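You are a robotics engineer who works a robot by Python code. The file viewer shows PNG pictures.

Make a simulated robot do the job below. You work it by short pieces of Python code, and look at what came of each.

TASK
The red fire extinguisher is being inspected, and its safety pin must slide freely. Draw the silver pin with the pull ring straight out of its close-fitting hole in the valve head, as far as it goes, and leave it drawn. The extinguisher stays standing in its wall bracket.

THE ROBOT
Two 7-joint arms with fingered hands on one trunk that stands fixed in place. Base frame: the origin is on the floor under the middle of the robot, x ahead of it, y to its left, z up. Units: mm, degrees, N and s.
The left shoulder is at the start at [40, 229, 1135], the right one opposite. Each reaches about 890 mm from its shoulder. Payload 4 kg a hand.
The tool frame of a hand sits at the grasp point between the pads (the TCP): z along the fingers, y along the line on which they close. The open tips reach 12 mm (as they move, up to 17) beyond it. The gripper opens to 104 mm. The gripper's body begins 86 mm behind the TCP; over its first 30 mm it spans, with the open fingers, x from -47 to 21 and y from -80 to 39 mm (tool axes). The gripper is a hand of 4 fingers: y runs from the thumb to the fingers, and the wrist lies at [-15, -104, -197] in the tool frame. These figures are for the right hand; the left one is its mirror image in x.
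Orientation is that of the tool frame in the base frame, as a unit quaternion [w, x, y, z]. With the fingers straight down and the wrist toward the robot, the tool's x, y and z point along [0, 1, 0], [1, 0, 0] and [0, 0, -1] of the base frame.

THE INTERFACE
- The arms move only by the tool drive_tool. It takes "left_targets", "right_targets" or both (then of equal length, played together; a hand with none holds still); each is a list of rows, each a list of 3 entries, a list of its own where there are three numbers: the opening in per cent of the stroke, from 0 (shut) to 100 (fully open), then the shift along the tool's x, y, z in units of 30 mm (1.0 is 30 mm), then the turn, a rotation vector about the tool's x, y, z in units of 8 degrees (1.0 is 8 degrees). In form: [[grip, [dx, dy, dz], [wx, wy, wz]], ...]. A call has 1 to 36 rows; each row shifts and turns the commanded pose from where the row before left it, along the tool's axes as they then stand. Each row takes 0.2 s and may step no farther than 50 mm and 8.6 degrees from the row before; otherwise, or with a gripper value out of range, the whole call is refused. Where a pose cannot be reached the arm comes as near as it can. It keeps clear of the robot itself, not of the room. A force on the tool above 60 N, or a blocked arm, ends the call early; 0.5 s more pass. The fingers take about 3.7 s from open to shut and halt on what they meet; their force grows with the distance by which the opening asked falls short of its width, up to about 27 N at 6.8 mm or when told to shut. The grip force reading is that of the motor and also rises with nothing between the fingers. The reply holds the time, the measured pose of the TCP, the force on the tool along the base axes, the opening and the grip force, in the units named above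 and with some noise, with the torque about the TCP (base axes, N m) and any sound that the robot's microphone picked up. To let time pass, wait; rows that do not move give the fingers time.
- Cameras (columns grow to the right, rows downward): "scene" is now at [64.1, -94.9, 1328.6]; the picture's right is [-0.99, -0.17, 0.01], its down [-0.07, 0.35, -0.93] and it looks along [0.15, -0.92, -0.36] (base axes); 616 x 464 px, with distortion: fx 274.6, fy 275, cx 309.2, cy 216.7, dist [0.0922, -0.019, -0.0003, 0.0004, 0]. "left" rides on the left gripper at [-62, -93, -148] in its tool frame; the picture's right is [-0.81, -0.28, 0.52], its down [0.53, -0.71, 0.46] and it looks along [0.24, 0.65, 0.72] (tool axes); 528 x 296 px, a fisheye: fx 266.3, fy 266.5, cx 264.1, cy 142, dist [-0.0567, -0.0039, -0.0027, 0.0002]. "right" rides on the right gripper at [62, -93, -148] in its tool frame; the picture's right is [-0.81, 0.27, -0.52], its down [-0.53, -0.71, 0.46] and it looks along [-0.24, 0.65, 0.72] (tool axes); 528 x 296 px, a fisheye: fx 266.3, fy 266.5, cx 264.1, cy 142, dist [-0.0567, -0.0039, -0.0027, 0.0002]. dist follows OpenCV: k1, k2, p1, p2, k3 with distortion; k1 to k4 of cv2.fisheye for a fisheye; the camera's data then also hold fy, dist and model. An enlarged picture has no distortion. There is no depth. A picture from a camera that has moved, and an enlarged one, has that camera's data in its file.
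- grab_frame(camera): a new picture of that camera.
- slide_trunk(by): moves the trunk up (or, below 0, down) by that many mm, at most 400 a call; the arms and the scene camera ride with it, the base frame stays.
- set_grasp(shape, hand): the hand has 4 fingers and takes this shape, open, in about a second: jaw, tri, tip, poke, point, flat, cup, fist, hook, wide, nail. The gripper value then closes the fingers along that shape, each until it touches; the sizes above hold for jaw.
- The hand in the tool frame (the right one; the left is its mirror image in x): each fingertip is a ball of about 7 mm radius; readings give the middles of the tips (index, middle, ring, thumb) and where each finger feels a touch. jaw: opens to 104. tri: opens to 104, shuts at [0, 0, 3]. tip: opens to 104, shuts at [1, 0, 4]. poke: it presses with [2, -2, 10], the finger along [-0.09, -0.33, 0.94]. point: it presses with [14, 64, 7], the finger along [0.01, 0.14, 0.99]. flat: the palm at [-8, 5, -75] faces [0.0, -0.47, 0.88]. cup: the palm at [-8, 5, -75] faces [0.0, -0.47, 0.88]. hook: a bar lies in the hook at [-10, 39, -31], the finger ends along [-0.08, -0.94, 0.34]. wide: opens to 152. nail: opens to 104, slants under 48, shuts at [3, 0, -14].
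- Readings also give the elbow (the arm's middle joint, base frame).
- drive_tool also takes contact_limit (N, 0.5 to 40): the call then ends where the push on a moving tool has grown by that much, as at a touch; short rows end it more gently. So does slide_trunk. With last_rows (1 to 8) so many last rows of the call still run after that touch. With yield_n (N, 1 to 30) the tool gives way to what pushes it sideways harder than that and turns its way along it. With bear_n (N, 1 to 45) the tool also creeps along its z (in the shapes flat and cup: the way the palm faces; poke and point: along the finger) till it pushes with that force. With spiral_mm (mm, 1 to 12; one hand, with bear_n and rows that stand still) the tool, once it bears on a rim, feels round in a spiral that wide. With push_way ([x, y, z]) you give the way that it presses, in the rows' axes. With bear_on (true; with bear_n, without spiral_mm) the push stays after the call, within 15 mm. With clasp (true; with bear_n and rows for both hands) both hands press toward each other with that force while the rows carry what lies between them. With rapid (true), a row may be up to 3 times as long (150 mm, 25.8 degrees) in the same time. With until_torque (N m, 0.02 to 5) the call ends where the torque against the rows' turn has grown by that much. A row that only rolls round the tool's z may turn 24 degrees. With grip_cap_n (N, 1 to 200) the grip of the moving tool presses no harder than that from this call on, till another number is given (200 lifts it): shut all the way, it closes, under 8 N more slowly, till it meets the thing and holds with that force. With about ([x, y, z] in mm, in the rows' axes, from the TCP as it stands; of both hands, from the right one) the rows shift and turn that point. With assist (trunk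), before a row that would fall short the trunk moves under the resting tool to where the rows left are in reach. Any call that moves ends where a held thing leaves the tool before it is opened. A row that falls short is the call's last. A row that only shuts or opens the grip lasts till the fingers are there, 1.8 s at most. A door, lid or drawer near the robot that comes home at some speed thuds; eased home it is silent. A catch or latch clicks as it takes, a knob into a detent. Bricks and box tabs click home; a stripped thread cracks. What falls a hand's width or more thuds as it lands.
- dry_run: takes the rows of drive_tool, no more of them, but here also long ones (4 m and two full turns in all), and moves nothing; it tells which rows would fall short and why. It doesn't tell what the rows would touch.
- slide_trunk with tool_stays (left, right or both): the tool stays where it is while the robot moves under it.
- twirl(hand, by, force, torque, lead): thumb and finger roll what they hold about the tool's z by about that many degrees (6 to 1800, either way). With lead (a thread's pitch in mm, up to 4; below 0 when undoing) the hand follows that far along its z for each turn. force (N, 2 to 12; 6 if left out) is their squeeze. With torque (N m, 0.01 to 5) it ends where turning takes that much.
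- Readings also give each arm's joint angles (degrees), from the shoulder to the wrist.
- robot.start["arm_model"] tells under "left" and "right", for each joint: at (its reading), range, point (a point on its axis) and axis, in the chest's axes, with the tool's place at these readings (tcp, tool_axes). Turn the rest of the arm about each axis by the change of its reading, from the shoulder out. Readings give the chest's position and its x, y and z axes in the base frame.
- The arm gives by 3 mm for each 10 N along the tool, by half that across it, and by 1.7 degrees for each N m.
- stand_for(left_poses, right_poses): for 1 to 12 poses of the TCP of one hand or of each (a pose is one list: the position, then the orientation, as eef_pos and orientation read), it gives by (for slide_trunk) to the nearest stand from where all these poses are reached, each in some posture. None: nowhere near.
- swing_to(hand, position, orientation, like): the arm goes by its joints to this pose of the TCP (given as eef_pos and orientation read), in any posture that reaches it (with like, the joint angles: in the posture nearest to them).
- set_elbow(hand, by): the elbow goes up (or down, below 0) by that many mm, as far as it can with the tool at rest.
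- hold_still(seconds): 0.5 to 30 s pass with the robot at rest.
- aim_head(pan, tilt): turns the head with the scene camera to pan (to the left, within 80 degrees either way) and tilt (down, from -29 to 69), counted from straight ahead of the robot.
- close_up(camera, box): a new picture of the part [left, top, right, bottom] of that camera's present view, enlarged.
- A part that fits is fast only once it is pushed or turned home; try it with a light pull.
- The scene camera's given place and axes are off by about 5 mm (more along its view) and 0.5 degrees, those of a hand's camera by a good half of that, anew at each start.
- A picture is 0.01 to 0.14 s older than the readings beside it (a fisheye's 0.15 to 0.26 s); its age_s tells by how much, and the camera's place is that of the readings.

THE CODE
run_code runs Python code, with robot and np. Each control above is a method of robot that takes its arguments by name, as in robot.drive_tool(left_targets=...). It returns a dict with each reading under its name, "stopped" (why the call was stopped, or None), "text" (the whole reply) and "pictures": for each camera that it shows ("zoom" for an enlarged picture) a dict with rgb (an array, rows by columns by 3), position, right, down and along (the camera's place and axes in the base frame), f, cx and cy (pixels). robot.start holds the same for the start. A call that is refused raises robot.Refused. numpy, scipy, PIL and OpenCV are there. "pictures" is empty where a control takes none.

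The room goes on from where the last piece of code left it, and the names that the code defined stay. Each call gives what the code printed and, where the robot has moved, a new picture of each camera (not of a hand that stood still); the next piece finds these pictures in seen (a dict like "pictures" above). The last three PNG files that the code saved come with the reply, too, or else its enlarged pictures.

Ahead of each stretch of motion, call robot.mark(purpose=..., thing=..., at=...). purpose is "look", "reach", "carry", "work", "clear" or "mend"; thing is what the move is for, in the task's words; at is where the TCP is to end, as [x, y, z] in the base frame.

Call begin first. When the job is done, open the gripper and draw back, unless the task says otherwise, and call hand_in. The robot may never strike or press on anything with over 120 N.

Request:
begin()

```text
The code runs in /workdir/runs/start0.
time: 0.0
left_eef_pos: [507.2, -0.1, 1107.3]
left_orientation: [-0.001, 0.706, 0.708, 0.001]
left_contact_force: [-0.4, -0.8, 0.1]
left_wrist_torque: [0.02, -0.01, -0.02]
left_finger_gap: 103.4
left_finger_force: 0.1
left_shape: jaw
left_fingertips: [[-6.2, 58.1, 3.6], [11.0, 59.1, 4.4], [28.6, 60.4, 1.0], [-0.3, -58.6, 2.1]]
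left_joint angles: [106.9, 20.5, -78.7, 107.0, -107.8, 99.1, -96.9]
left_elbow: [357.4, 323.7, 1239.4]
right_eef_pos: [305.0, -423.6, 1162.9]
right_orientation: [-0.002, 0.707, 0.708, 0.0]
right_contact_force: [-0.7, 0.2, 0.2]
right_wrist_torque: [0.03, 0.0, 0.01]
right_finger_gap: 103.7
right_finger_force: 0.1
right_shape: jaw
right_fingertips: [[6.0, 58.1, 2.5], [-11.3, 58.9, 4.1], [-28.1, 59.4, 0.2], [-0.1, -59.0, 2.3]]
right_joint angles: [63.4, 119.5, -25.2, 129.0, 113.2, -76.5, 23.4]
right_elbow: [-89.2, -536.9, 1232.6]
trunk travel left (down, up): [-341.0, 166.0]
chest position: [14.7, 0.2, 1134.4]
chest axes: [[0.9999, 0.0004, -0.0133], [-0.0004, 1.0, 0.0], [0.0133, 0.0, 0.9999]]
head pan, tilt: [-80.2, 21.1]
at 0 s; pictures: scene, right, left
```

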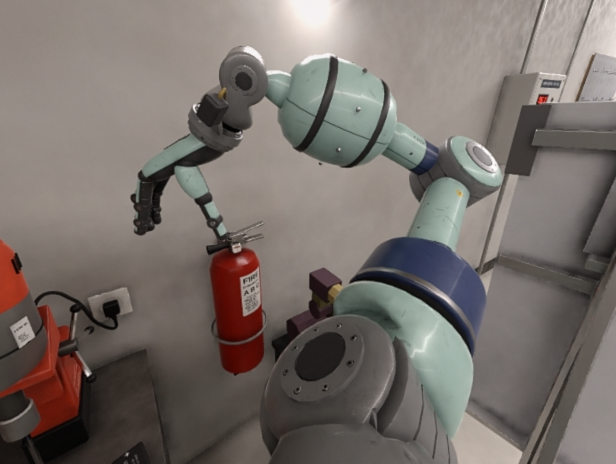

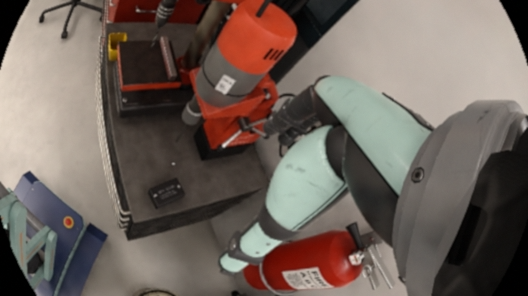

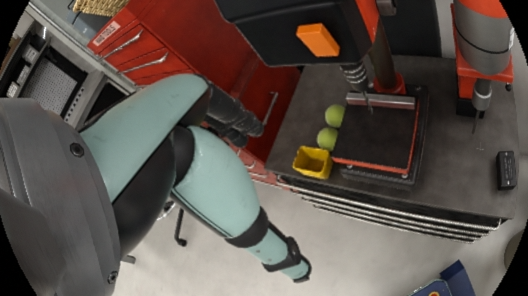

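```python
import cv2, json
from PIL import Image
st=robot.start
print(st.keys())
for k,v in st['pictures'].items():
    print(k,{a:(b if a!='rgb' else b.shape) for a,b in v.items()})
print(st['arm_model']['right'])
z1=robot.close_up(camera='scene',box=[190,205,290,280])
z2=robot.close_up(camera='right',box=[320,210,420,296])
for z in (z1,z2):
    print(z['text'])
    v=z['pictures']['zoom'];print({a:(b if a!='rgb' else b.shape) for a,b in v.items()})
```

```text
dict_keys(['stopped', 'text', 'time', 'left_eef_pos', 'left_orientation', 'left_contact_force', 'left_wrist_torque', 'left_finger_gap', 'left_finger_force', 'left_shape', 'left_fingertips', 'left_joint angles', 'left_elbow', 'right_eef_pos', 'right_orientation', 'right_contact_force', 'right_wrist_torque', 'right_finger_gap', 'right_finger_force', 'right_shape', 'right_fingertips', 'right_joint angles', 'right_elbow', 'trunk travel left (down, up)', 'chest position', 'chest axes', 'head pan, tilt', 'pictures', 'arm_model'])
scene {'position': array([  64.1,  -94.9, 1328.6]), 'right': array([-0.9853, -0.1704,  0.0131]), 'down': array([-0.0737,  0.3546, -0.9321]), 'along': array([ 0.1542, -0.9194, -0.3619]), 'f': 274.6, 'cx': 309.2, 'cy': 216.7, 'fy': 275.0, 'dist': array([ 0.0922, -0.019 , -0.0003,  0.0004,  0.    ]), 'model': 'radial', 'age_s': 0.042, 'rgb': (464, 616, 3)}
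right {'position': array([ 213.4, -361.3, 1312.2]), 'right': array([ 0.2736, -0.8139,  0.5126]), 'down': array([-0.7151, -0.5286, -0.4575]), 'along': array([ 0.6433, -0.2413, -0.7266]), 'f': 266.3, 'cx': 264.1, 'cy': 142.0, 'fy': 266.5, 'dist': array([-0.0567, -0.0039, -0.0027,  0.0002]), 'model': 'fisheye', 'age_s': 0.209, 'rgb': (296, 528, 3)}
left {'position': array([ 414.7,  -62.9, 1254.7]), 'right': array([-0.2739, -0.8106, -0.5176]), 'down': array([-0.714 ,  0.532 , -0.4553]), 'along': array([ 0.6444,  0.2448, -0.7245]), 'f': 266.3, 'cx': 264.1, 'cy': 142.0, 'fy': 266.5, 'dist': array([-0.0567, -0.0039, -0.0027,  0.0002]), 'model': 'fisheye', 'age_s': 0.226, 'rgb': (296, 528, 3)}
{'at': [63.41, 119.49, -25.19, 128.96, 113.24, -76.46, 23.4], 'range': [[-66.0, 170.0], [-23.0, 147.0], [-147.0, 147.0], [2.0, 144.0], [-164.0, 164.0], [-115.0, 115.0], [-172.0, 172.0]], 'point': [[24.9, -157.9, 0.7], [24.9, -228.9, 0.7], [-20.9, -318.8, 22.9], [-105.6, -535.1, 94.5], [-17.0, -520.9, 149.7], [164.2, -438.4, 229.7], [198.4, -438.3, 186.7]], 'axis': [[0.0, -1.0, 0.0], [-0.4356, 0.0, -0.9001], [-0.4431, -0.8704, 0.2145], [-0.5236, 0.4455, 0.7262], [0.8444, 0.3844, 0.373], [0.3104, -0.9187, 0.2441], [0.6221, 0.0021, -0.7829]], 'slides': [False, False, False, False, False, False, False], 'tcp': [273.7, -422.9, 35.3], 'tool_axes': [[0.0006, 1.0, 0.0033], [0.9997, -0.0007, 0.0256], [0.0257, 0.0032, -0.9997]]}
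6.20 times; it has an f, cx and cy of its own
{'position': array([  64.1,  -94.9, 1328.6]), 'right': array([-0.9853, -0.1704,  0.0131]), 'down': array([-0.0737,  0.3546, -0.9321]), 'along': array([ 0.1542, -0.9194, -0.3619]), 'f': 1701.4, 'cx': 730.5, 'cy': 72.0, 'age_s': 0.042, 'rgb': (462, 616, 3)}
3.25 times; it has an f, cx and cy of its own
{'position': array([ 213.4, -361.3, 1312.2]), 'right': array([ 0.2736, -0.8139,  0.5126]), 'down': array([-0.7151, -0.5286, -0.4575]), 'along': array([ 0.6433, -0.2413, -0.7266]), 'f': 866.0, 'cx': -190.4, 'cy': -206.1, 'age_s': 0.209, 'rgb': (528, 528, 3)}
at 0 s; pictures: 002_zoom.png, 003_zoom.png
```

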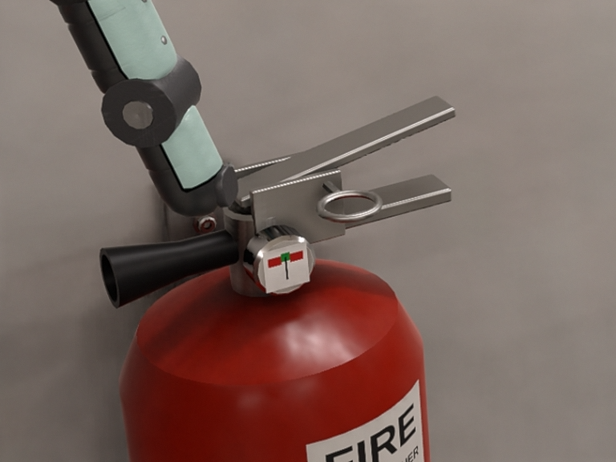

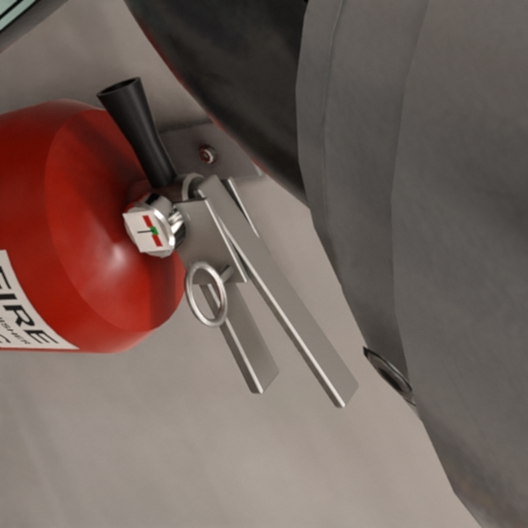

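```python
from scipy.spatial.transform import Rotation as Rot
def ray(p,u,v):
    x=(u-p['cx'])/p['f']; y=(v-p['cy'])/p.get('fy',p['f'])
    if 'dist' in p:
        K=np.array([[p['f'],0,p['cx']],[0,p['fy'],p['cy']],[0,0,1]])
        pt=np.array([[[u,v]]],float)
        if p['model']=='fisheye': x,y=cv2.fisheye.undistortPoints(pt,K,np.array(p['dist']))[0,0]
        else: x,y=cv2.undistortPoints(pt,K,np.array(p['dist']))[0,0]
    d=p['right']*x+p['down']*y+p['along']
    return np.array(p['position'],float),d/np.linalg.norm(d)
def tri(*obs):
    A=np.zeros((3,3));b=np.zeros(3);rs=[ray(*o) for o in obs]
    for o,d in rs:
        M=np.eye(3)-np.outer(d,d);A+=M;b+=M@o
    X=np.linalg.solve(A,b)
    return X,[round(float(np.linalg.norm(np.cross(X-o,d))),1) for o,d in rs]
def proj(p,X):
    q=np.array(X,float)-p['position'];c=np.array([q@p['right'],q@p['down'],q@p['along']])
    if 'dist' in p:
        K=np.array([[p['f'],0,p['cx']],[0,p['fy'],p['cy']],[0,0,1]])
        if p['model']=='fisheye': return cv2.fisheye.projectPoints(c.reshape(1,1,3),np.zeros(3),np.zeros(3),K,np.array(p['dist']))[0].ravel()
        return cv2.projectPoints(c.reshape(1,1,3),np.zeros(3),np.zeros(3),K,np.array(p['dist']))[0].ravel()
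    return np.array([p['cx']+p['f']*c[0]/c[2],p['cy']+p['f']*c[1]/c[2]])
np.set_printoptions(precision=3,suppress=True)
A=z1['pictures']['zoom'];B=z2['pictures']['zoom']
for n,a,b in [('ring',(350,204),(207,294)),('pin in',(326,184),(231,270)),('lever end near',(455,111),(341,406)),('handle end near',(451,191),(258,392)),('gauge',(286,270),(141,231)),('nozzle',(109,277),(118,87)),('plate top r',(340,172),(245,280)),('screw',(207,224),(206,154))]:
    print(n,tri((A,*a),(B,*b)))
z3=robot.close_up(camera='scene',box=[222,222,268,257])
z4=robot.close_up(camera='right',box=[338,235,388,285])
for i,z in enumerate((z3,z4)):
    v=z['pictures']['zoom'];print(z['text'],{a:(b if a!='rgb' else b.shape) for a,b in v.items()})
```

```text
ring (array([ 363.612, -769.801,  980.397]), [7.4, 7.4])
pin in (array([ 381.457, -786.015,  981.876]), [6.9, 6.9])
lever end near (array([ 338.652, -848.053,  995.964]), [8.6, 8.6])
handle end near (array([ 340.157, -839.438,  955.736]), [8.8, 8.8])
gauge (array([ 389.096, -750.367,  954.   ]), [7.3, 7.3])
nozzle (array([ 458.592, -720.13 ,  960.445]), [5.8, 5.8])
plate top r (array([ 377.982, -792.968,  985.088]), [7.8, 7.8])
screw (array([ 466.914, -825.286,  934.631]), [7.6, 7.6])
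13.27 times; it has an f, cx and cy of its own {'position': array([  64.1,  -94.9, 1328.6]), 'right': array([-0.985, -0.17 ,  0.013]), 'down': array([-0.074,  0.355, -0.932]), 'along': array([ 0.154, -0.919, -0.362]), 'f': 3642.9, 'cx': 1153.6, 'cy': -69.6, 'age_s': 0.042, 'rgb': (462, 616, 3)}
6.57 times; it has an f, cx and cy of its own {'position': array([ 213.4, -361.3, 1312.2]), 'right': array([ 0.274, -0.814,  0.513]), 'down': array([-0.715, -0.529, -0.458]), 'along': array([ 0.643, -0.241, -0.727]), 'f': 1750.0, 'cx': -517.1, 'cy': -664.3, 'age_s': 0.209, 'rgb': (528, 528, 3)}
at 0 s; pictures: 004_zoom.png, 005_zoom.png
```

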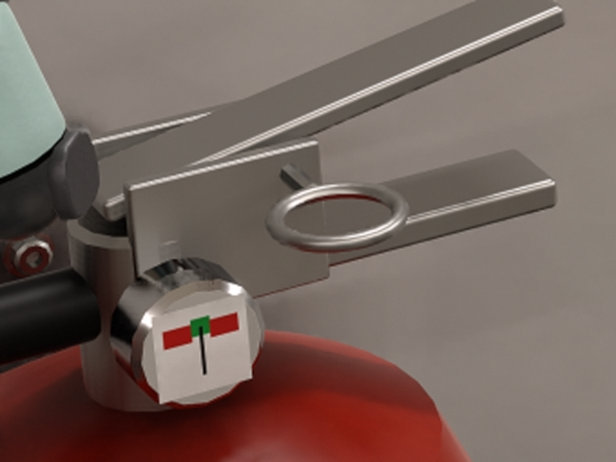

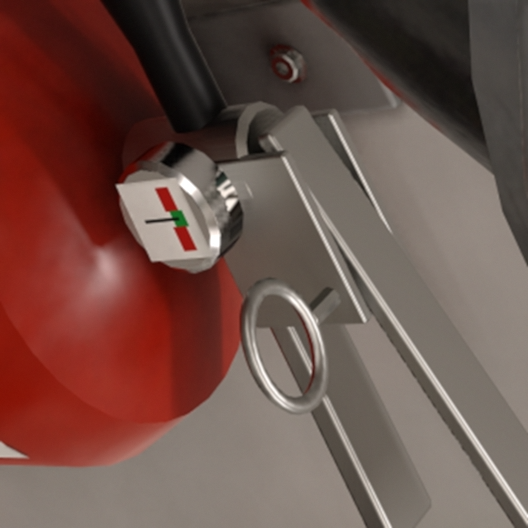

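```python
C=z3['pictures']['zoom'];D=z4['pictures']['zoom']
def onz(p,u,v,z):
    o,d=ray(p,u,v);return o+d*(z-o[2])/d[2]
def hd(p,a,b,z=985):
    P=onz(p,*a,z);Q=onz(p,*b,z);d=Q-P
    return P,Q,np.linalg.norm(d),np.degrees(np.arctan2(d[1],d[0]))
print('plate top scene',hd(C,(130,186),(318,143)))
print('plate top right',hd(D,(284,153),(365,320)))
print('handle scene',hd(C,(410,221),(553,185),960))
print('handle right',hd(D,(312,415),(378,527),960))
print('pin scene',hd(C,(286,172),(338,216),981))
print('pin right',hd(D,(333,297),(284,346),981))
S=st['pictures']['scene'];Rr=st['pictures']['right']
print('wall',hd(S,(178,462),(258,414),0))
def pose(r,h='right'):
    q=r[h+'_orientation'];return np.array(r[h+'_eef_pos'],float),Rot.from_quat([q[1],q[2],q[3],q[0]])
p0,R0=pose(st)
z5=robot.close_up(camera='scene',box=[115,160,255,265]);E=z5['pictures']['zoom']
im=E['rgb'].copy()
for t in st['right_fingertips']:
    X=p0+R0.apply(t);uv=proj(E,X);r=7*E['f']/((X-E['position'])@E['along'])
    cv2.circle(im,(int(uv[0]),int(uv[1])),int(r),(255,255,0),1)
Image.fromarray(im).resize((1232,924),Image.LANCZOS).save('a.png')
im=cv2.resize(Rr['rgb'],None,fx=2.5,fy=2.5,interpolation=cv2.INTER_CUBIC)
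for t in st['right_fingertips']+[[0,0,0]]:
    X=p0+R0.apply(t);uv=(proj(Rr,X)+.5)*2.5;r=7*Rr['f']/np.linalg.norm(X-Rr['position'])*2.5
    cv2.circle(im,(int(uv[0]),int(uv[1])),int(r),(255,255,0),1)
Image.fromarray(im).save('b.png')
Image.fromarray(S['rgb']).resize((1232,928),Image.LANCZOS).save('c.png')
```

```text
plate top scene (array([ 403.636, -769.885,  985.   ]), array([ 372.138, -799.321,  985.   ]), np.float64(43.11178675703918), np.float64(-136.93896106590066))
plate top right (array([ 414.917, -760.44 ,  985.   ]), array([ 384.317, -789.212,  985.   ]), np.float64(42.00232478944057), np.float64(-136.7632165419038))
handle scene (array([ 357.552, -814.022,  960.   ]), array([ 331.611, -839.07 ,  960.   ]), np.float64(36.060863052248926), np.float64(-136.00277206443656))
handle right (array([ 366.02 , -799.495,  960.   ]), array([ 347.971, -823.169,  960.   ]), np.float64(29.768698634733404), np.float64(-127.32163288386838))
pin scene (array([ 376.793, -791.423,  981.   ]), array([ 357.017, -772.345,  981.   ]), np.float64(27.478721605398928), np.float64(136.0286997224303))
pin right (array([ 387.606, -782.527,  981.   ]), array([ 369.22 , -763.895,  981.   ]), np.float64(26.176344246178093), np.float64(134.61772068269713))
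wall (array([ 682.645, -727.613,    0.   ]), array([ 433.706, -945.555,    0.   ]), np.float64(330.8612044741995), np.float64(-138.79844841206142))
at 0 s; pictures: a.png, b.png, c.png
```

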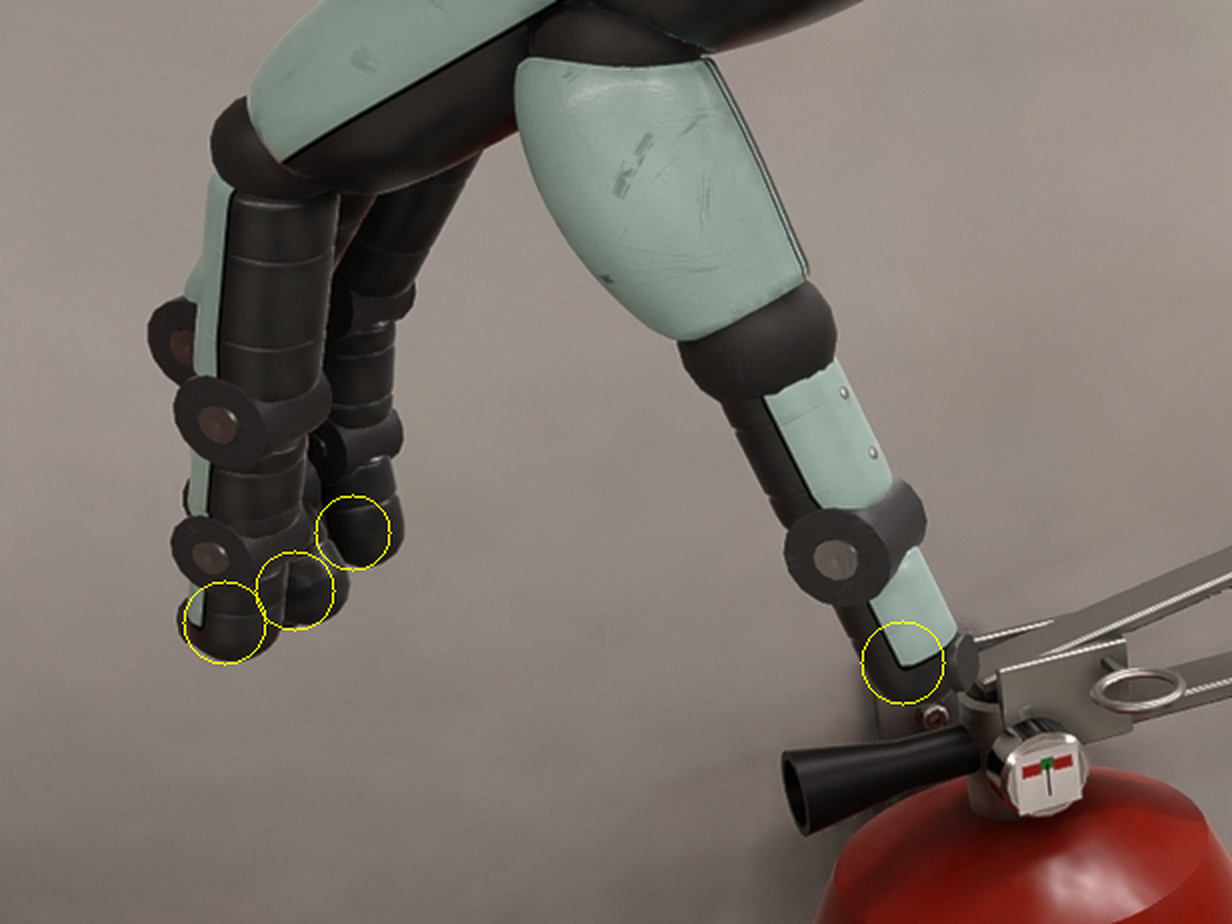

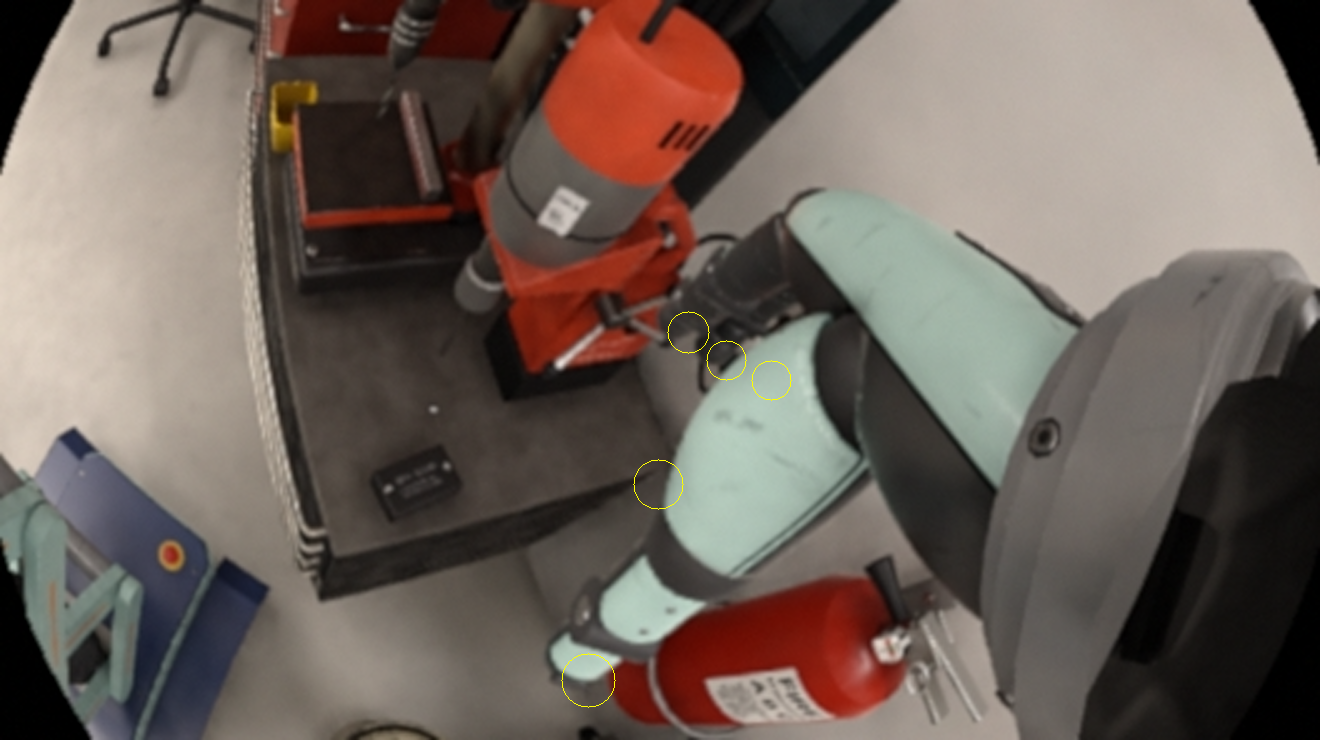

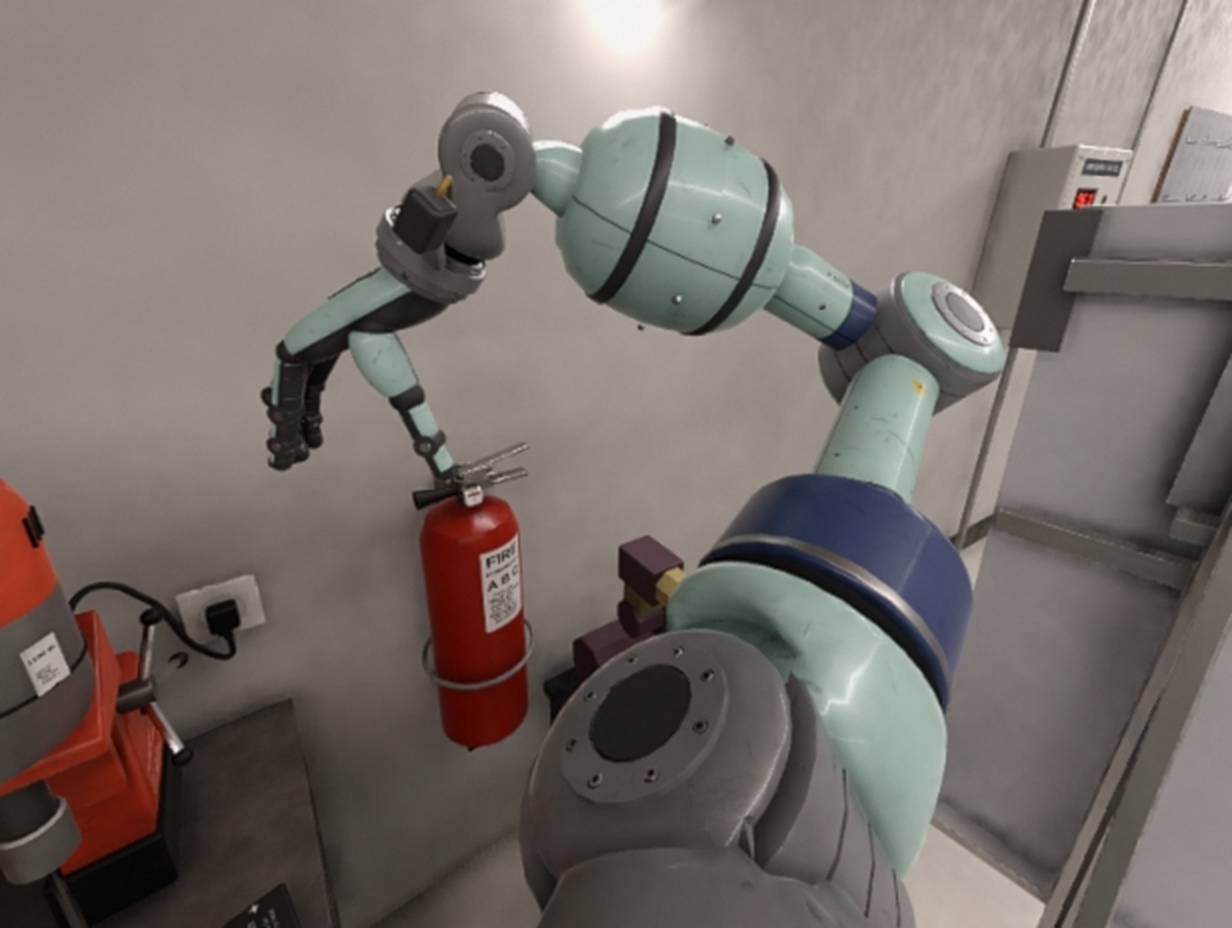

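```python
def frame(az_out,tilt):
    a=np.radians(az_out);t=np.radians(tilt)
    out=np.array([np.cos(a),np.sin(a),0]);up=np.array([0,0,1.])
    z=-up*np.cos(t)-out*np.sin(t); y=-out*np.cos(t)+up*np.sin(t); x=np.cross(y,z)
    return Rot.from_matrix(np.c_[x,y,z]),out
def mkrows(p,R,poses,grips):
    rows=[]
    for (q,Q),g in zip(poses,grips):
        rows.append([float(g),(R.inv().apply(q-p)/30).tolist(),(np.degrees((R.inv()*Q).as_rotvec())/8).tolist()])
        p,R=q,Q
    return rows
def path(p,R,q,Q,n,via=None):
    rv=(R.inv()*Q).as_rotvec();o=[]
    for i in range(1,n+1):
        t=i/n;s=t*t*(3-2*t)
        x=p+(q-p)*s if via is None else (1-s)**2*p+2*s*(1-s)*via+s*s*q
        o.append((x,R*Rot.from_rotvec(rv*s)))
    return o
def wq(R):
    q=R.as_quat();return [q[3],q[0],q[1],q[2]]
RG,out=frame(133.2,12)
ring=np.array([364,-770,980.])
W1=ring+out*50+[0,0,85]
print(W1,RG.as_matrix())
rows=mkrows(p0,R0,path(p0,R0,W1,RG,16,via=np.array([305,-640,1150.])),[14]*16)
print(robot.dry_run(right_targets=rows)['text'])
for far in (0,80):
    g=ring+np.array([.33,-.8,-.5])*far
    print(robot.dry_run(right_targets=rows+mkrows(W1,RG,[(g+out*14,RG),(g+out*90,RG),(g+out*200+[0,0,100],RG)],[14]*3))['text'])
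```

```text
[ 329.773 -733.552 1065.   ] [[ 0.729  0.67   0.142]
 [ 0.685 -0.713 -0.152]
 [ 0.     0.208 -0.978]]
every row is in reach
right fingertips at the last pose, as now bent (base frame): [[371.0, -771.0, 1073.0], [359.0, -783.0, 1072.0], [346.0, -794.0, 1076.0], [288.0, -691.0, 1050.0]]
every row is in reach
right fingertips at the last pose, as now bent (base frame): [[268.0, -661.0, 1088.0], [256.0, -674.0, 1087.0], [243.0, -685.0, 1091.0], [185.0, -582.0, 1064.0]]
every row is in reach
right fingertips at the last pose, as now bent (base frame): [[294.0, -725.0, 1048.0], [283.0, -738.0, 1047.0], [270.0, -749.0, 1051.0], [212.0, -646.0, 1024.0]]
at 0 s; pictures: scene
```

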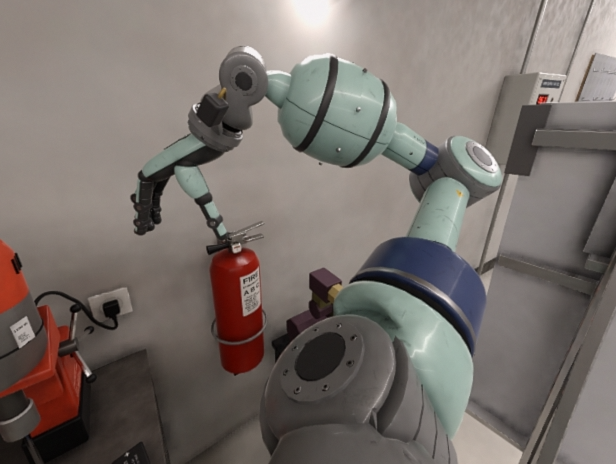

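```python
robot.mark(purpose='reach',thing='pull ring of the safety pin',at=W1.tolist())
r=robot.set_grasp(shape='tip',hand='right')
print(r['right_fingertips'])
p,R=pose(r)
r1=robot.drive_tool(right_targets=mkrows(p,R,path(p,R,W1,RG,16,via=np.array([305,-640,1150.])),np.linspace(90,22,16)))
print(r1['text'])
```

```text
[[1.4, 57.8, 2.7], [-8.6, -3.4, -42.2], [-25.5, -6.5, -50.6], [-0.1, -59.0, 2.3]]
time: 5.2
left_eef_pos: [507.2, 0.1, 1107.3]
left_orientation: [-0.001, 0.706, 0.708, 0.001]
left_contact_force: [0.8, 1.0, -0.4]
left_wrist_torque: [-0.04, -0.02, -0.02]
left_finger_gap: 103.4
left_finger_force: 0.0
left_shape: jaw
left_fingertips: [[-6.2, 58.1, 3.6], [11.0, 59.1, 4.4], [28.6, 60.4, 1.0], [-0.3, -58.6, 2.1]]
left_joint angles: [106.9, 20.6, -78.7, 107.0, -107.8, 99.1, -96.9]
left_elbow: [357.4, 323.7, 1239.4]
right_eef_pos: [329.6, -734.0, 1065.8]
right_orientation: [0.095, 0.925, 0.366, 0.04]
right_contact_force: [0.3, 0.2, 0.6]
right_wrist_torque: [0.02, -0.01, 0.0]
right_finger_gap: 22.2
right_finger_force: 0.1
right_shape: tip
right_fingertips: [[0.0, 18.0, 3.6], [-8.3, -5.3, -46.8], [-25.2, -6.8, -55.1], [0.1, -17.9, 3.2]]
right_joint angles: [61.2, 122.5, -60.3, 104.1, 74.5, -50.6, 43.9]
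right_elbow: [-97.0, -537.5, 1226.2]
right joints allow a turn about the tool's z of: [80.0, -110.0]
trunk travel left (down, up): [-341.0, 166.0]
chest position: [14.7, 0.2, 1134.4]
chest axes: [[0.9999, 0.0, -0.0133], [0.0, 1.0, 0.0], [0.0133, 0.0, 0.9999]]
head pan, tilt: [-80.2, 21.1]
at 5 s; pictures: scene, right
```

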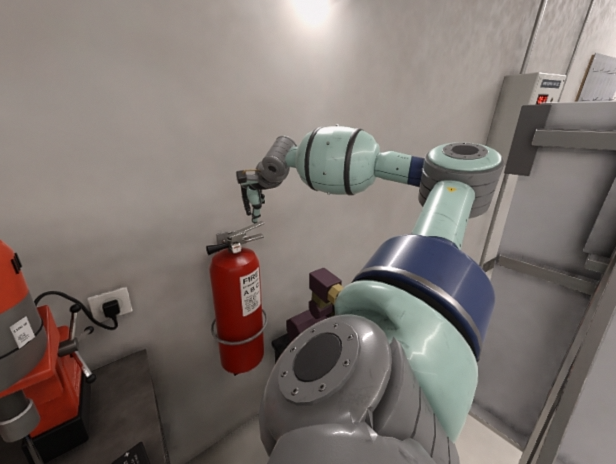

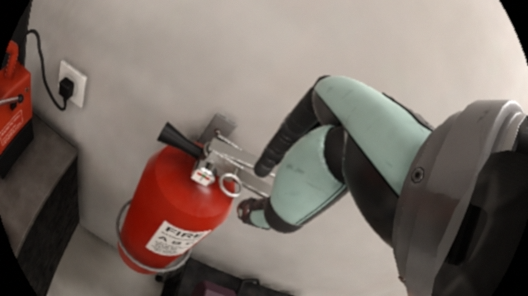

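```python
F=robot.close_up(camera='right',box=[185,135,280,230])['pictures']['zoom']
G=robot.close_up(camera='right',box=[207,160,252,205])['pictures']['zoom']
H=robot.close_up(camera='scene',box=[205,190,295,257])['pictures']['zoom']
def tips(r,P,name,sc=2,extra=[]):
    p,R=pose(r);im=cv2.resize(P['rgb'],None,fx=sc,fy=sc,interpolation=cv2.INTER_CUBIC)
    for t in (r['right_fingertips'][0],r['right_fingertips'][3]):
        X=p+R.apply(t);uv=(proj(P,X)+.5)*sc;rr=7*P['f']/((X-P['position'])@P['along'])*sc
        cv2.circle(im,(int(uv[0]),int(uv[1])),int(rr),(255,255,0),1)
    for X in extra:
        uv=(proj(P,X)+.5)*sc;cv2.circle(im,(int(uv[0]),int(uv[1])),1,(0,255,0),-1)
    Image.fromarray(im).save(name)
tips(r1,F,'a.png');tips(r1,G,'b.png');tips(r1,H,'c.png')
```

```text
at 5 s; pictures: a.png, b.png, c.png
```

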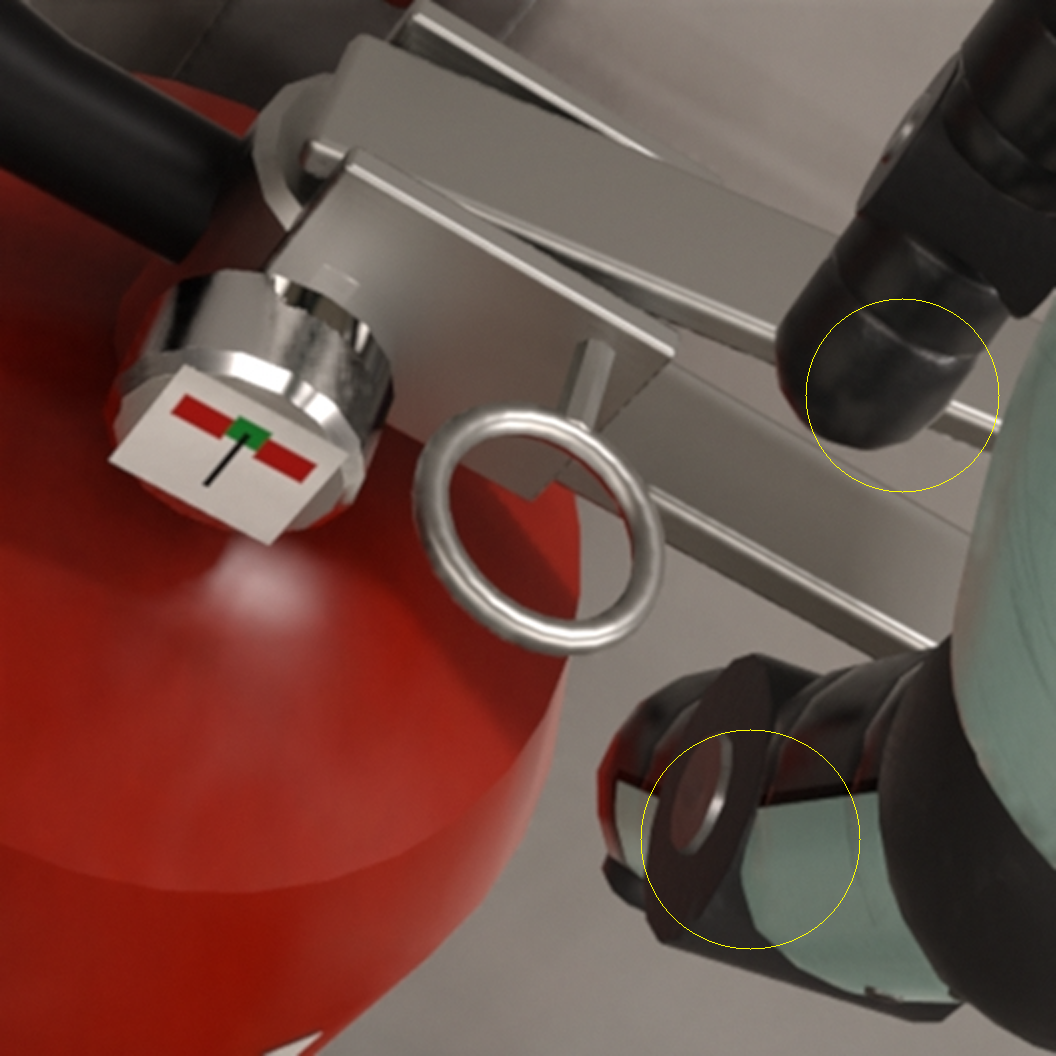

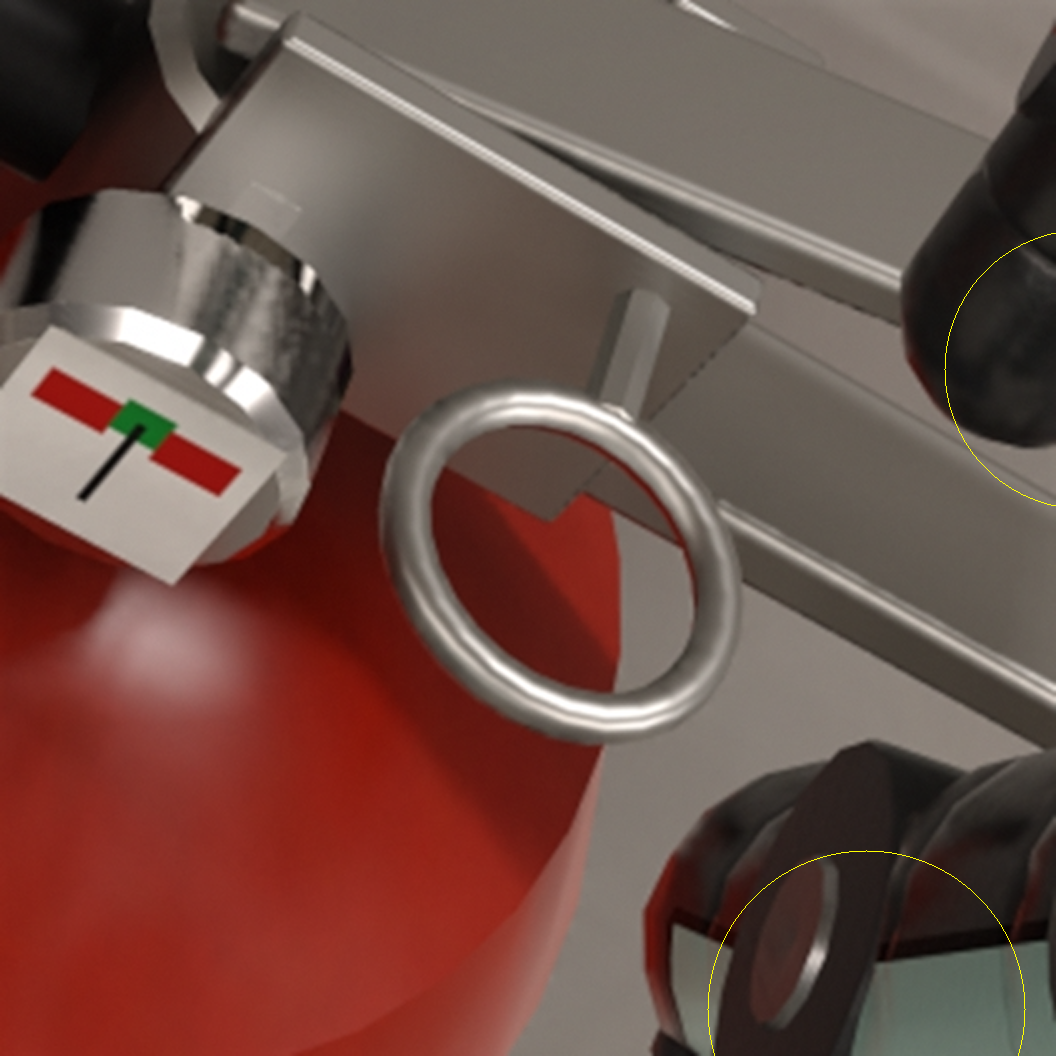

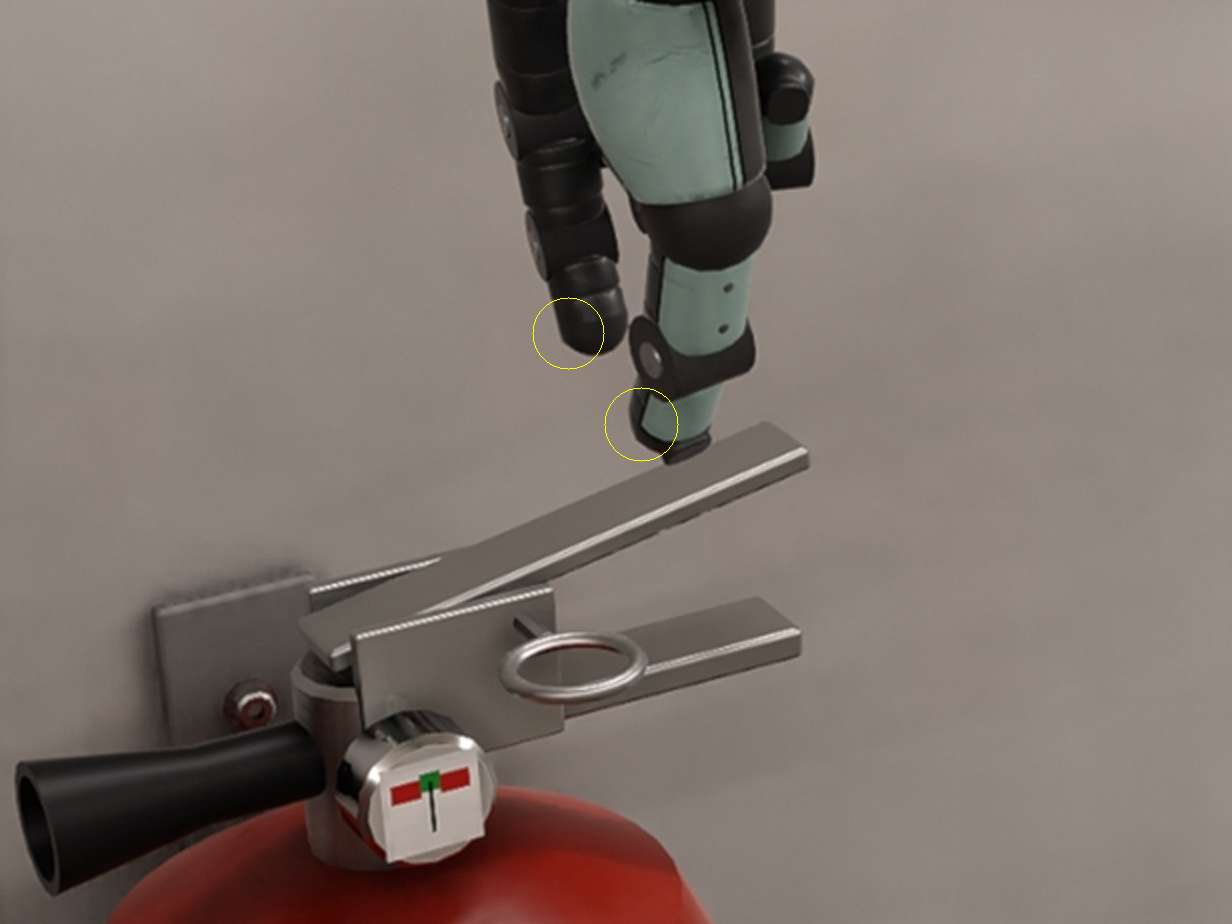

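```python
from scipy.optimize import least_squares
h=lambda u,v:(u/2-.25,v/2-.25)
for P in (A,C,E,H):P['cam']='s'
for P in (B,D,F,G):P['cam']='r'
feat={'ring':[(C,338,216),(D,284,346),(G,*h(561,563)),(H,*h(574,666))],
'pin':[(C,286,172),(D,333,297),(G,*h(643,307)),(H,*h(520,622))],
'ptl':[(C,130,188),(D,283,154),(G,*h(288,42)),(H,*h(357,638))],
'ptr':[(C,318,144),(D,364,322),(G,*h(754,312)),(H,*h(552,591))],
'green':[(C,200,326),(D,179,219),(G,*h(142,424)),(H,*h(429,781))],
'cbl':[(C,160,404),(D,116,184),(F,*h(109,461))],
'cbr':[(C,252,377),(D,149,260),(F,*h(270,546))],
}
def tipw(r,i=0):
    p,R=pose(r);return p+R.apply(r['right_fingertips'][i])
known=[(tipw(r1),F,*h(866,360),1.0),(tipw(r1),H,*h(593,320),1.0),(tipw(st),E,*h(236,618),1.5),(tipw(st,2),E,*h(366,528),1.5)]
def corr(P,e):
    e=e[:6] if P['cam']=='s' else e[6:12]
    M=np.c_[P['right'],P['down'],P['along']];M2=M@Rot.from_rotvec(np.radians(e[3:])).as_matrix()
    Q=dict(P);Q['position']=P['position']+M@e[:3];Q['right'],Q['down'],Q['along']=M2.T;return Q
def solve():
    names=list(feat)
    def res(x):
        o=list(x[:12]/np.array([4,4,7,.5,.5,.5,2.5,2.5,4,.3,.3,.3]))
        for i,n in enumerate(names):
            X=x[12+3*i:15+3*i]
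            for P,u,v in feat[n]:
                Q=corr(P,x);d=(X-Q['position'])@Q['along'];o+=list((proj(Q,X)-[u,v])*d/P['f']/(0.3+d/1000))
        for X,P,u,v,s in known:
            Q=corr(P,x);d=(X-Q['position'])@Q['along'];o+=list((proj(Q,X)-[u,v])*d/P['f']/s)
        return np.array(o)
    x0=np.r_[np.zeros(12),np.concatenate([tri(*feat[n])[0] for n in names])]
    s=least_squares(res,x0);cov=np.linalg.inv(s.jac.T@s.jac)
    print('cost',s.cost,'cam',s.x[:12],'known res',s.fun[-2*len(known):])
    pts={n:s.x[12+3*i:15+3*i] for i,n in enumerate(names)}
    for i,n in enumerate(names):print(n,pts[n],np.sqrt(np.diag(cov))[12+3*i:15+3*i],tri(*feat[n]))
    return s.x[:12],pts
e,pts=solve()
d=pts['ring']-pts['pin'];print(d,np.linalg.norm(d),np.degrees(np.arctan2(d[1],d[0])))
d=pts['ptr']-pts['ptl'];print(d,np.linalg.norm(d),np.degrees(np.arctan2(d[1],d[0]))+270)
Gc=corr(G,e)
for uv in [(380,510),(742,600),(540,381),(600,744),(432,510),(695,600),(530,428),(605,692)]:
    o,dd=ray(Gc,*h(*uv));print(np.linalg.norm(onz(Gc,*h(*uv),pts['ring'][2])-pts['ring']))
print(hd(Gc,h(288,42),h(754,312),pts['ptl'][2])[3]+270,hd(corr(C,e),(130,186),(318,143),pts['ptl'][2])[3]+270)
```

```text
cost 6.452501137877801 cam [-0.26  -0.608  1.864 -0.264 -0.323  0.05   1.069  0.342 -8.244 -0.374
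  0.346 -0.151] known res [ 0.262 -0.066 -0.589 -0.207  0.359 -0.153  0.198 -0.058]
ring [ 373.676 -798.674  963.759] [1.772 3.548 3.074] (array([ 372.073, -792.967,  967.49 ]), [5.9, 10.1, 4.5, 5.9])
pin [ 394.566 -820.467  962.626] [2.141 4.177 3.385] (array([ 391.389, -811.259,  968.357]), [5.4, 9.7, 4.4, 5.4])
ptl [ 421.883 -794.1    968.269] [2.297 3.797 3.165] (array([ 416.971, -784.487,  974.882]), [5.4, 10.3, 4.2, 5.3])
ptr [ 389.918 -827.366  967.117] [2.142 4.35  3.43 ] (array([ 386.414, -817.42 ,  973.213]), [6.0, 10.3, 4.6, 5.8])
green [ 404.026 -786.35   938.937] [2.002 3.412 3.171] (array([ 401.531, -780.404,  943.537]), [5.7, 10.2, 4.7, 5.5])
cbl [ 411.922 -778.392  922.271] [2.104 3.381 3.396] (array([ 412.757, -775.232,  923.522]), [8.0, 8.6, 3.4])
cbr [ 396.52  -794.684  921.345] [2.021 3.585 3.525] (array([ 397.278, -790.541,  923.36 ]), [8.3, 9.2, 3.6])
[-20.89   21.793   1.133] 30.209187244103482 133.78811462833843
[-31.965 -33.265  -1.152] 46.14794041761268 136.14208757099527
15.950277600765837
16.84960821006531
17.086126132178936
15.845757240216768
11.571787250567015
12.319285055915662
12.351063675409668
11.42207416045921
134.8831063925855 132.745305015018
at 5 s; pictures: none, as the robot has not moved
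```

```python
RG,out=frame(134,12)
ring=pts['ring']
W2=ring+[0,0,25]-RG.apply([0,14.5,3.6])
print(W2)
robot.mark(purpose='reach',thing='pull ring of the safety pin',at=W2.tolist())
R1,_=frame(133.2,12)
r2=robot.drive_tool(right_targets=mkrows(W1,R1,path(W1,R1,W2,RG,9,via=W2+[-8,14,40]),np.linspace(21,15,9)))
def show(r):
    for k in ['time','stopped']+[k for k in r if k.startswith('right') or 'sound' in k]:print(k,r[k])
show(r2)
I=robot.close_up(camera='right',box=[205,125,300,220])['pictures']['zoom'];I['cam']='r'
J=robot.close_up(camera='scene',box=[215,208,280,257])['pictures']['zoom'];J['cam']='s'
tips(r2,corr(I,e),'a.png',extra=pts.values());tips(r2,corr(J,e),'b.png',extra=pts.values())
```

```text
[ 363.304 -787.933  989.266]
time 7.5
stopped None
right_eef_pos [360.0, -788.1, 988.5]
right_orientation [0.099, 0.923, 0.371, 0.039]
right_contact_force [-0.1, 0.7, -0.1]
right_wrist_torque [0.0, -0.02, 0.01]
right_finger_gap 14.5
right_finger_force 0.1
right_shape tip
right_fingertips [[0.3, 13.7, 3.9], [-8.3, -5.3, -46.8], [-25.2, -6.8, -55.1], [-0.5, -14.7, 3.2]]
right_joint angles [58.1, 113.2, -68.6, 91.2, 70.8, -39.1, 42.8]
right_elbow [-49.5, -555.9, 1199.9]
right joints allow a turn about the tool's z of [140.0, -90.0]
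at 7 s; pictures: scene, right, a.png, b.png
```

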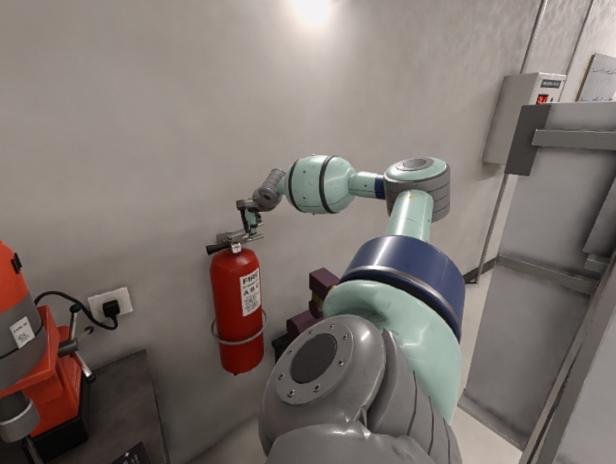

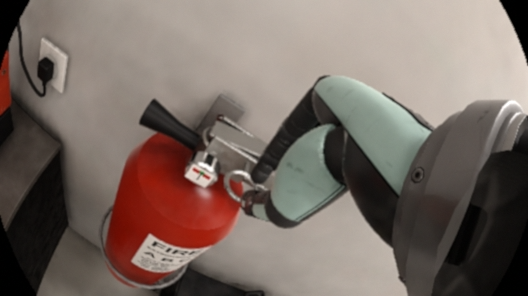

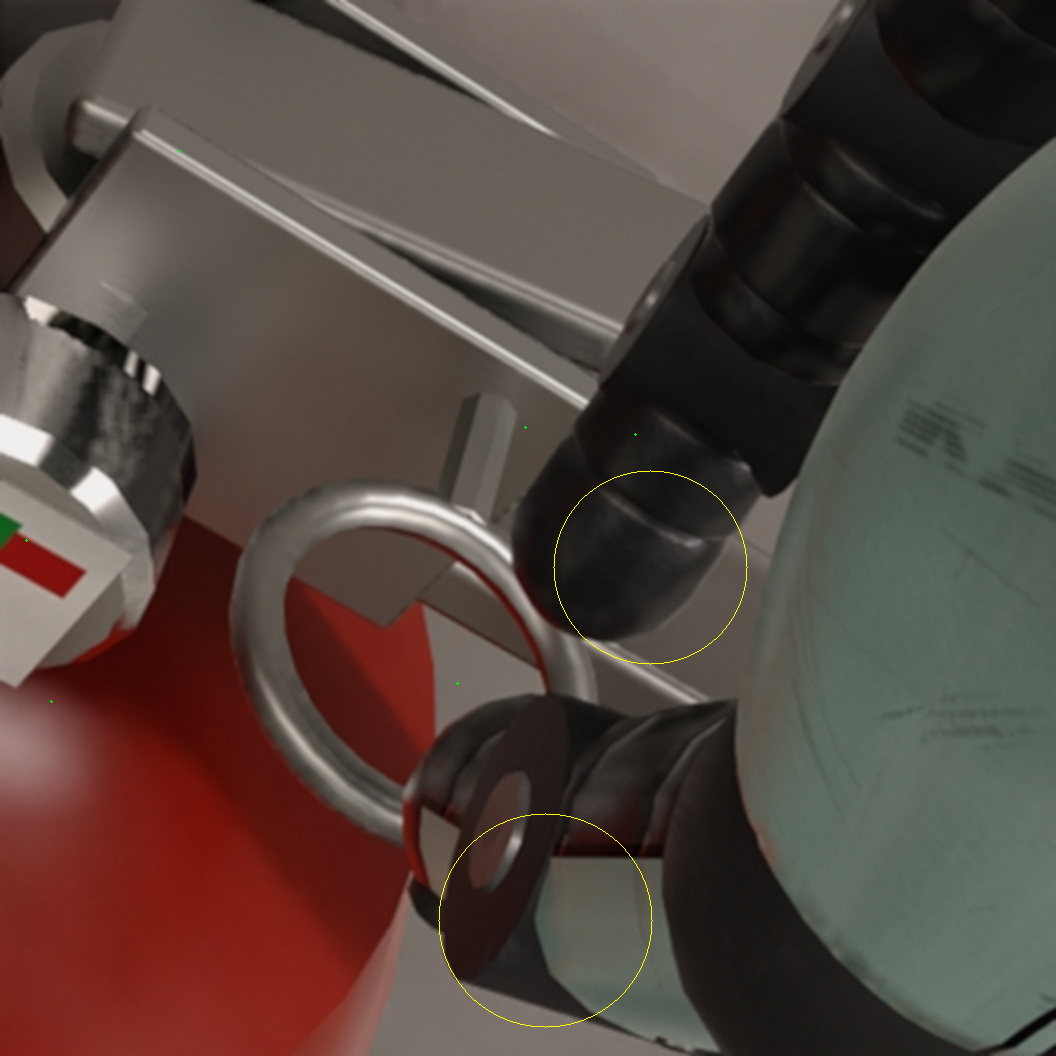

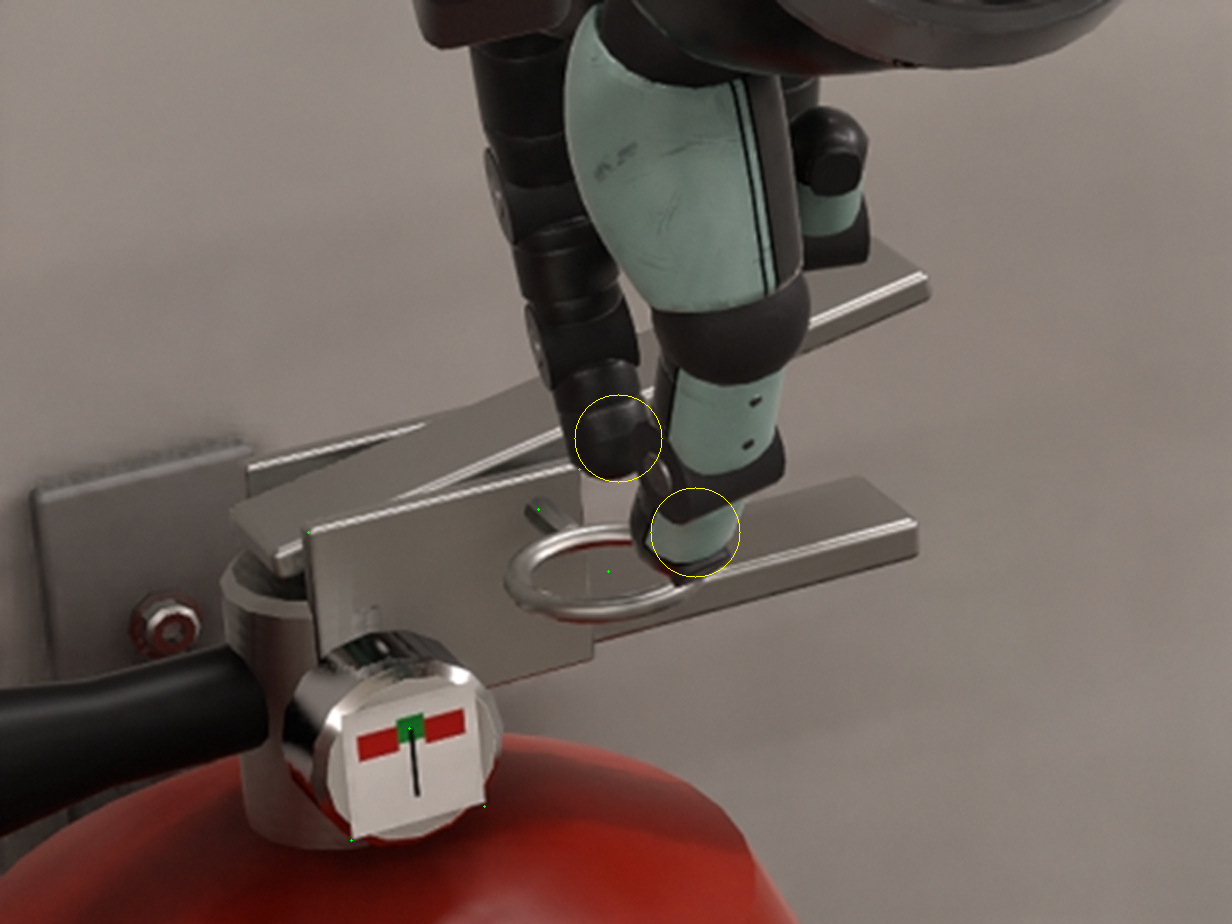

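```python
g=robot.grab_frame(camera='right');print(g['text'],list(g.keys()))
I2=robot.close_up(camera='right',box=[190,130,285,225])['pictures']['zoom'];I2['cam']='r'
J2=robot.close_up(camera='scene',box=[215,208,280,257])['pictures']['zoom'];J2['cam']='s'
def camtool(r,P):
    p,R=pose(r);return R.inv().apply(P['position']-p),R.inv().apply(P['along']),R.inv().apply(P['right'])
for n,rr,P in [('D',st,D),('F',r1,F),('G',r1,G),('I',r2,I),('seen',r2,seen['right']),('I2',r2,I2)]:print(n,P['position'],camtool(rr,P),P['age_s'])
for P in (C,H,J,J2):print(P['position'],P['along'])
tips(r2,corr(I2,e),'a.png',extra=pts.values());tips(r2,corr(J2,e),'b.png',extra=pts.values())
```

```text
taken ['stopped', 'text', 'taken', 'pictures']
D [ 213.4 -361.3 1312.2] (array([  62.851,  -91.933, -148.864]), array([-0.244,  0.645,  0.724]), array([-0.813,  0.271, -0.516])) 0.209
F [ 291.  -604.1 1192.6] (array([  61.352,  -92.606, -148.668]), array([-0.245,  0.644,  0.725]), array([-0.81 ,  0.274, -0.518])) 0.237
G [ 291.  -604.1 1192.6] (array([  61.352,  -92.606, -148.668]), array([-0.245,  0.644,  0.725]), array([-0.81 ,  0.274, -0.518])) 0.237
I [ 323.7 -657.1 1114.5] (array([  64.258,  -90.314, -148.557]), array([-0.244,  0.643,  0.726]), array([-0.81 ,  0.276, -0.517])) 0.218
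seen [ 323.7 -657.1 1114.5] (array([  64.258,  -90.314, -148.557]), array([-0.244,  0.643,  0.726]), array([-0.81 ,  0.276, -0.517])) 0.218
I2 [ 323.7 -657.1 1114.5] (array([  64.258,  -90.314, -148.557]), array([-0.244,  0.643,  0.726]), array([-0.81 ,  0.276, -0.517])) 0.218
[  64.1  -94.9 1328.6] [ 0.154 -0.919 -0.362]
[  64.   -94.9 1328.6] [ 0.154 -0.919 -0.362]
[  64.1  -95.  1328.6] [ 0.154 -0.919 -0.362]
[  64.1  -95.  1328.6] [ 0.154 -0.919 -0.362]
at 7 s; pictures: a.png, b.png
```

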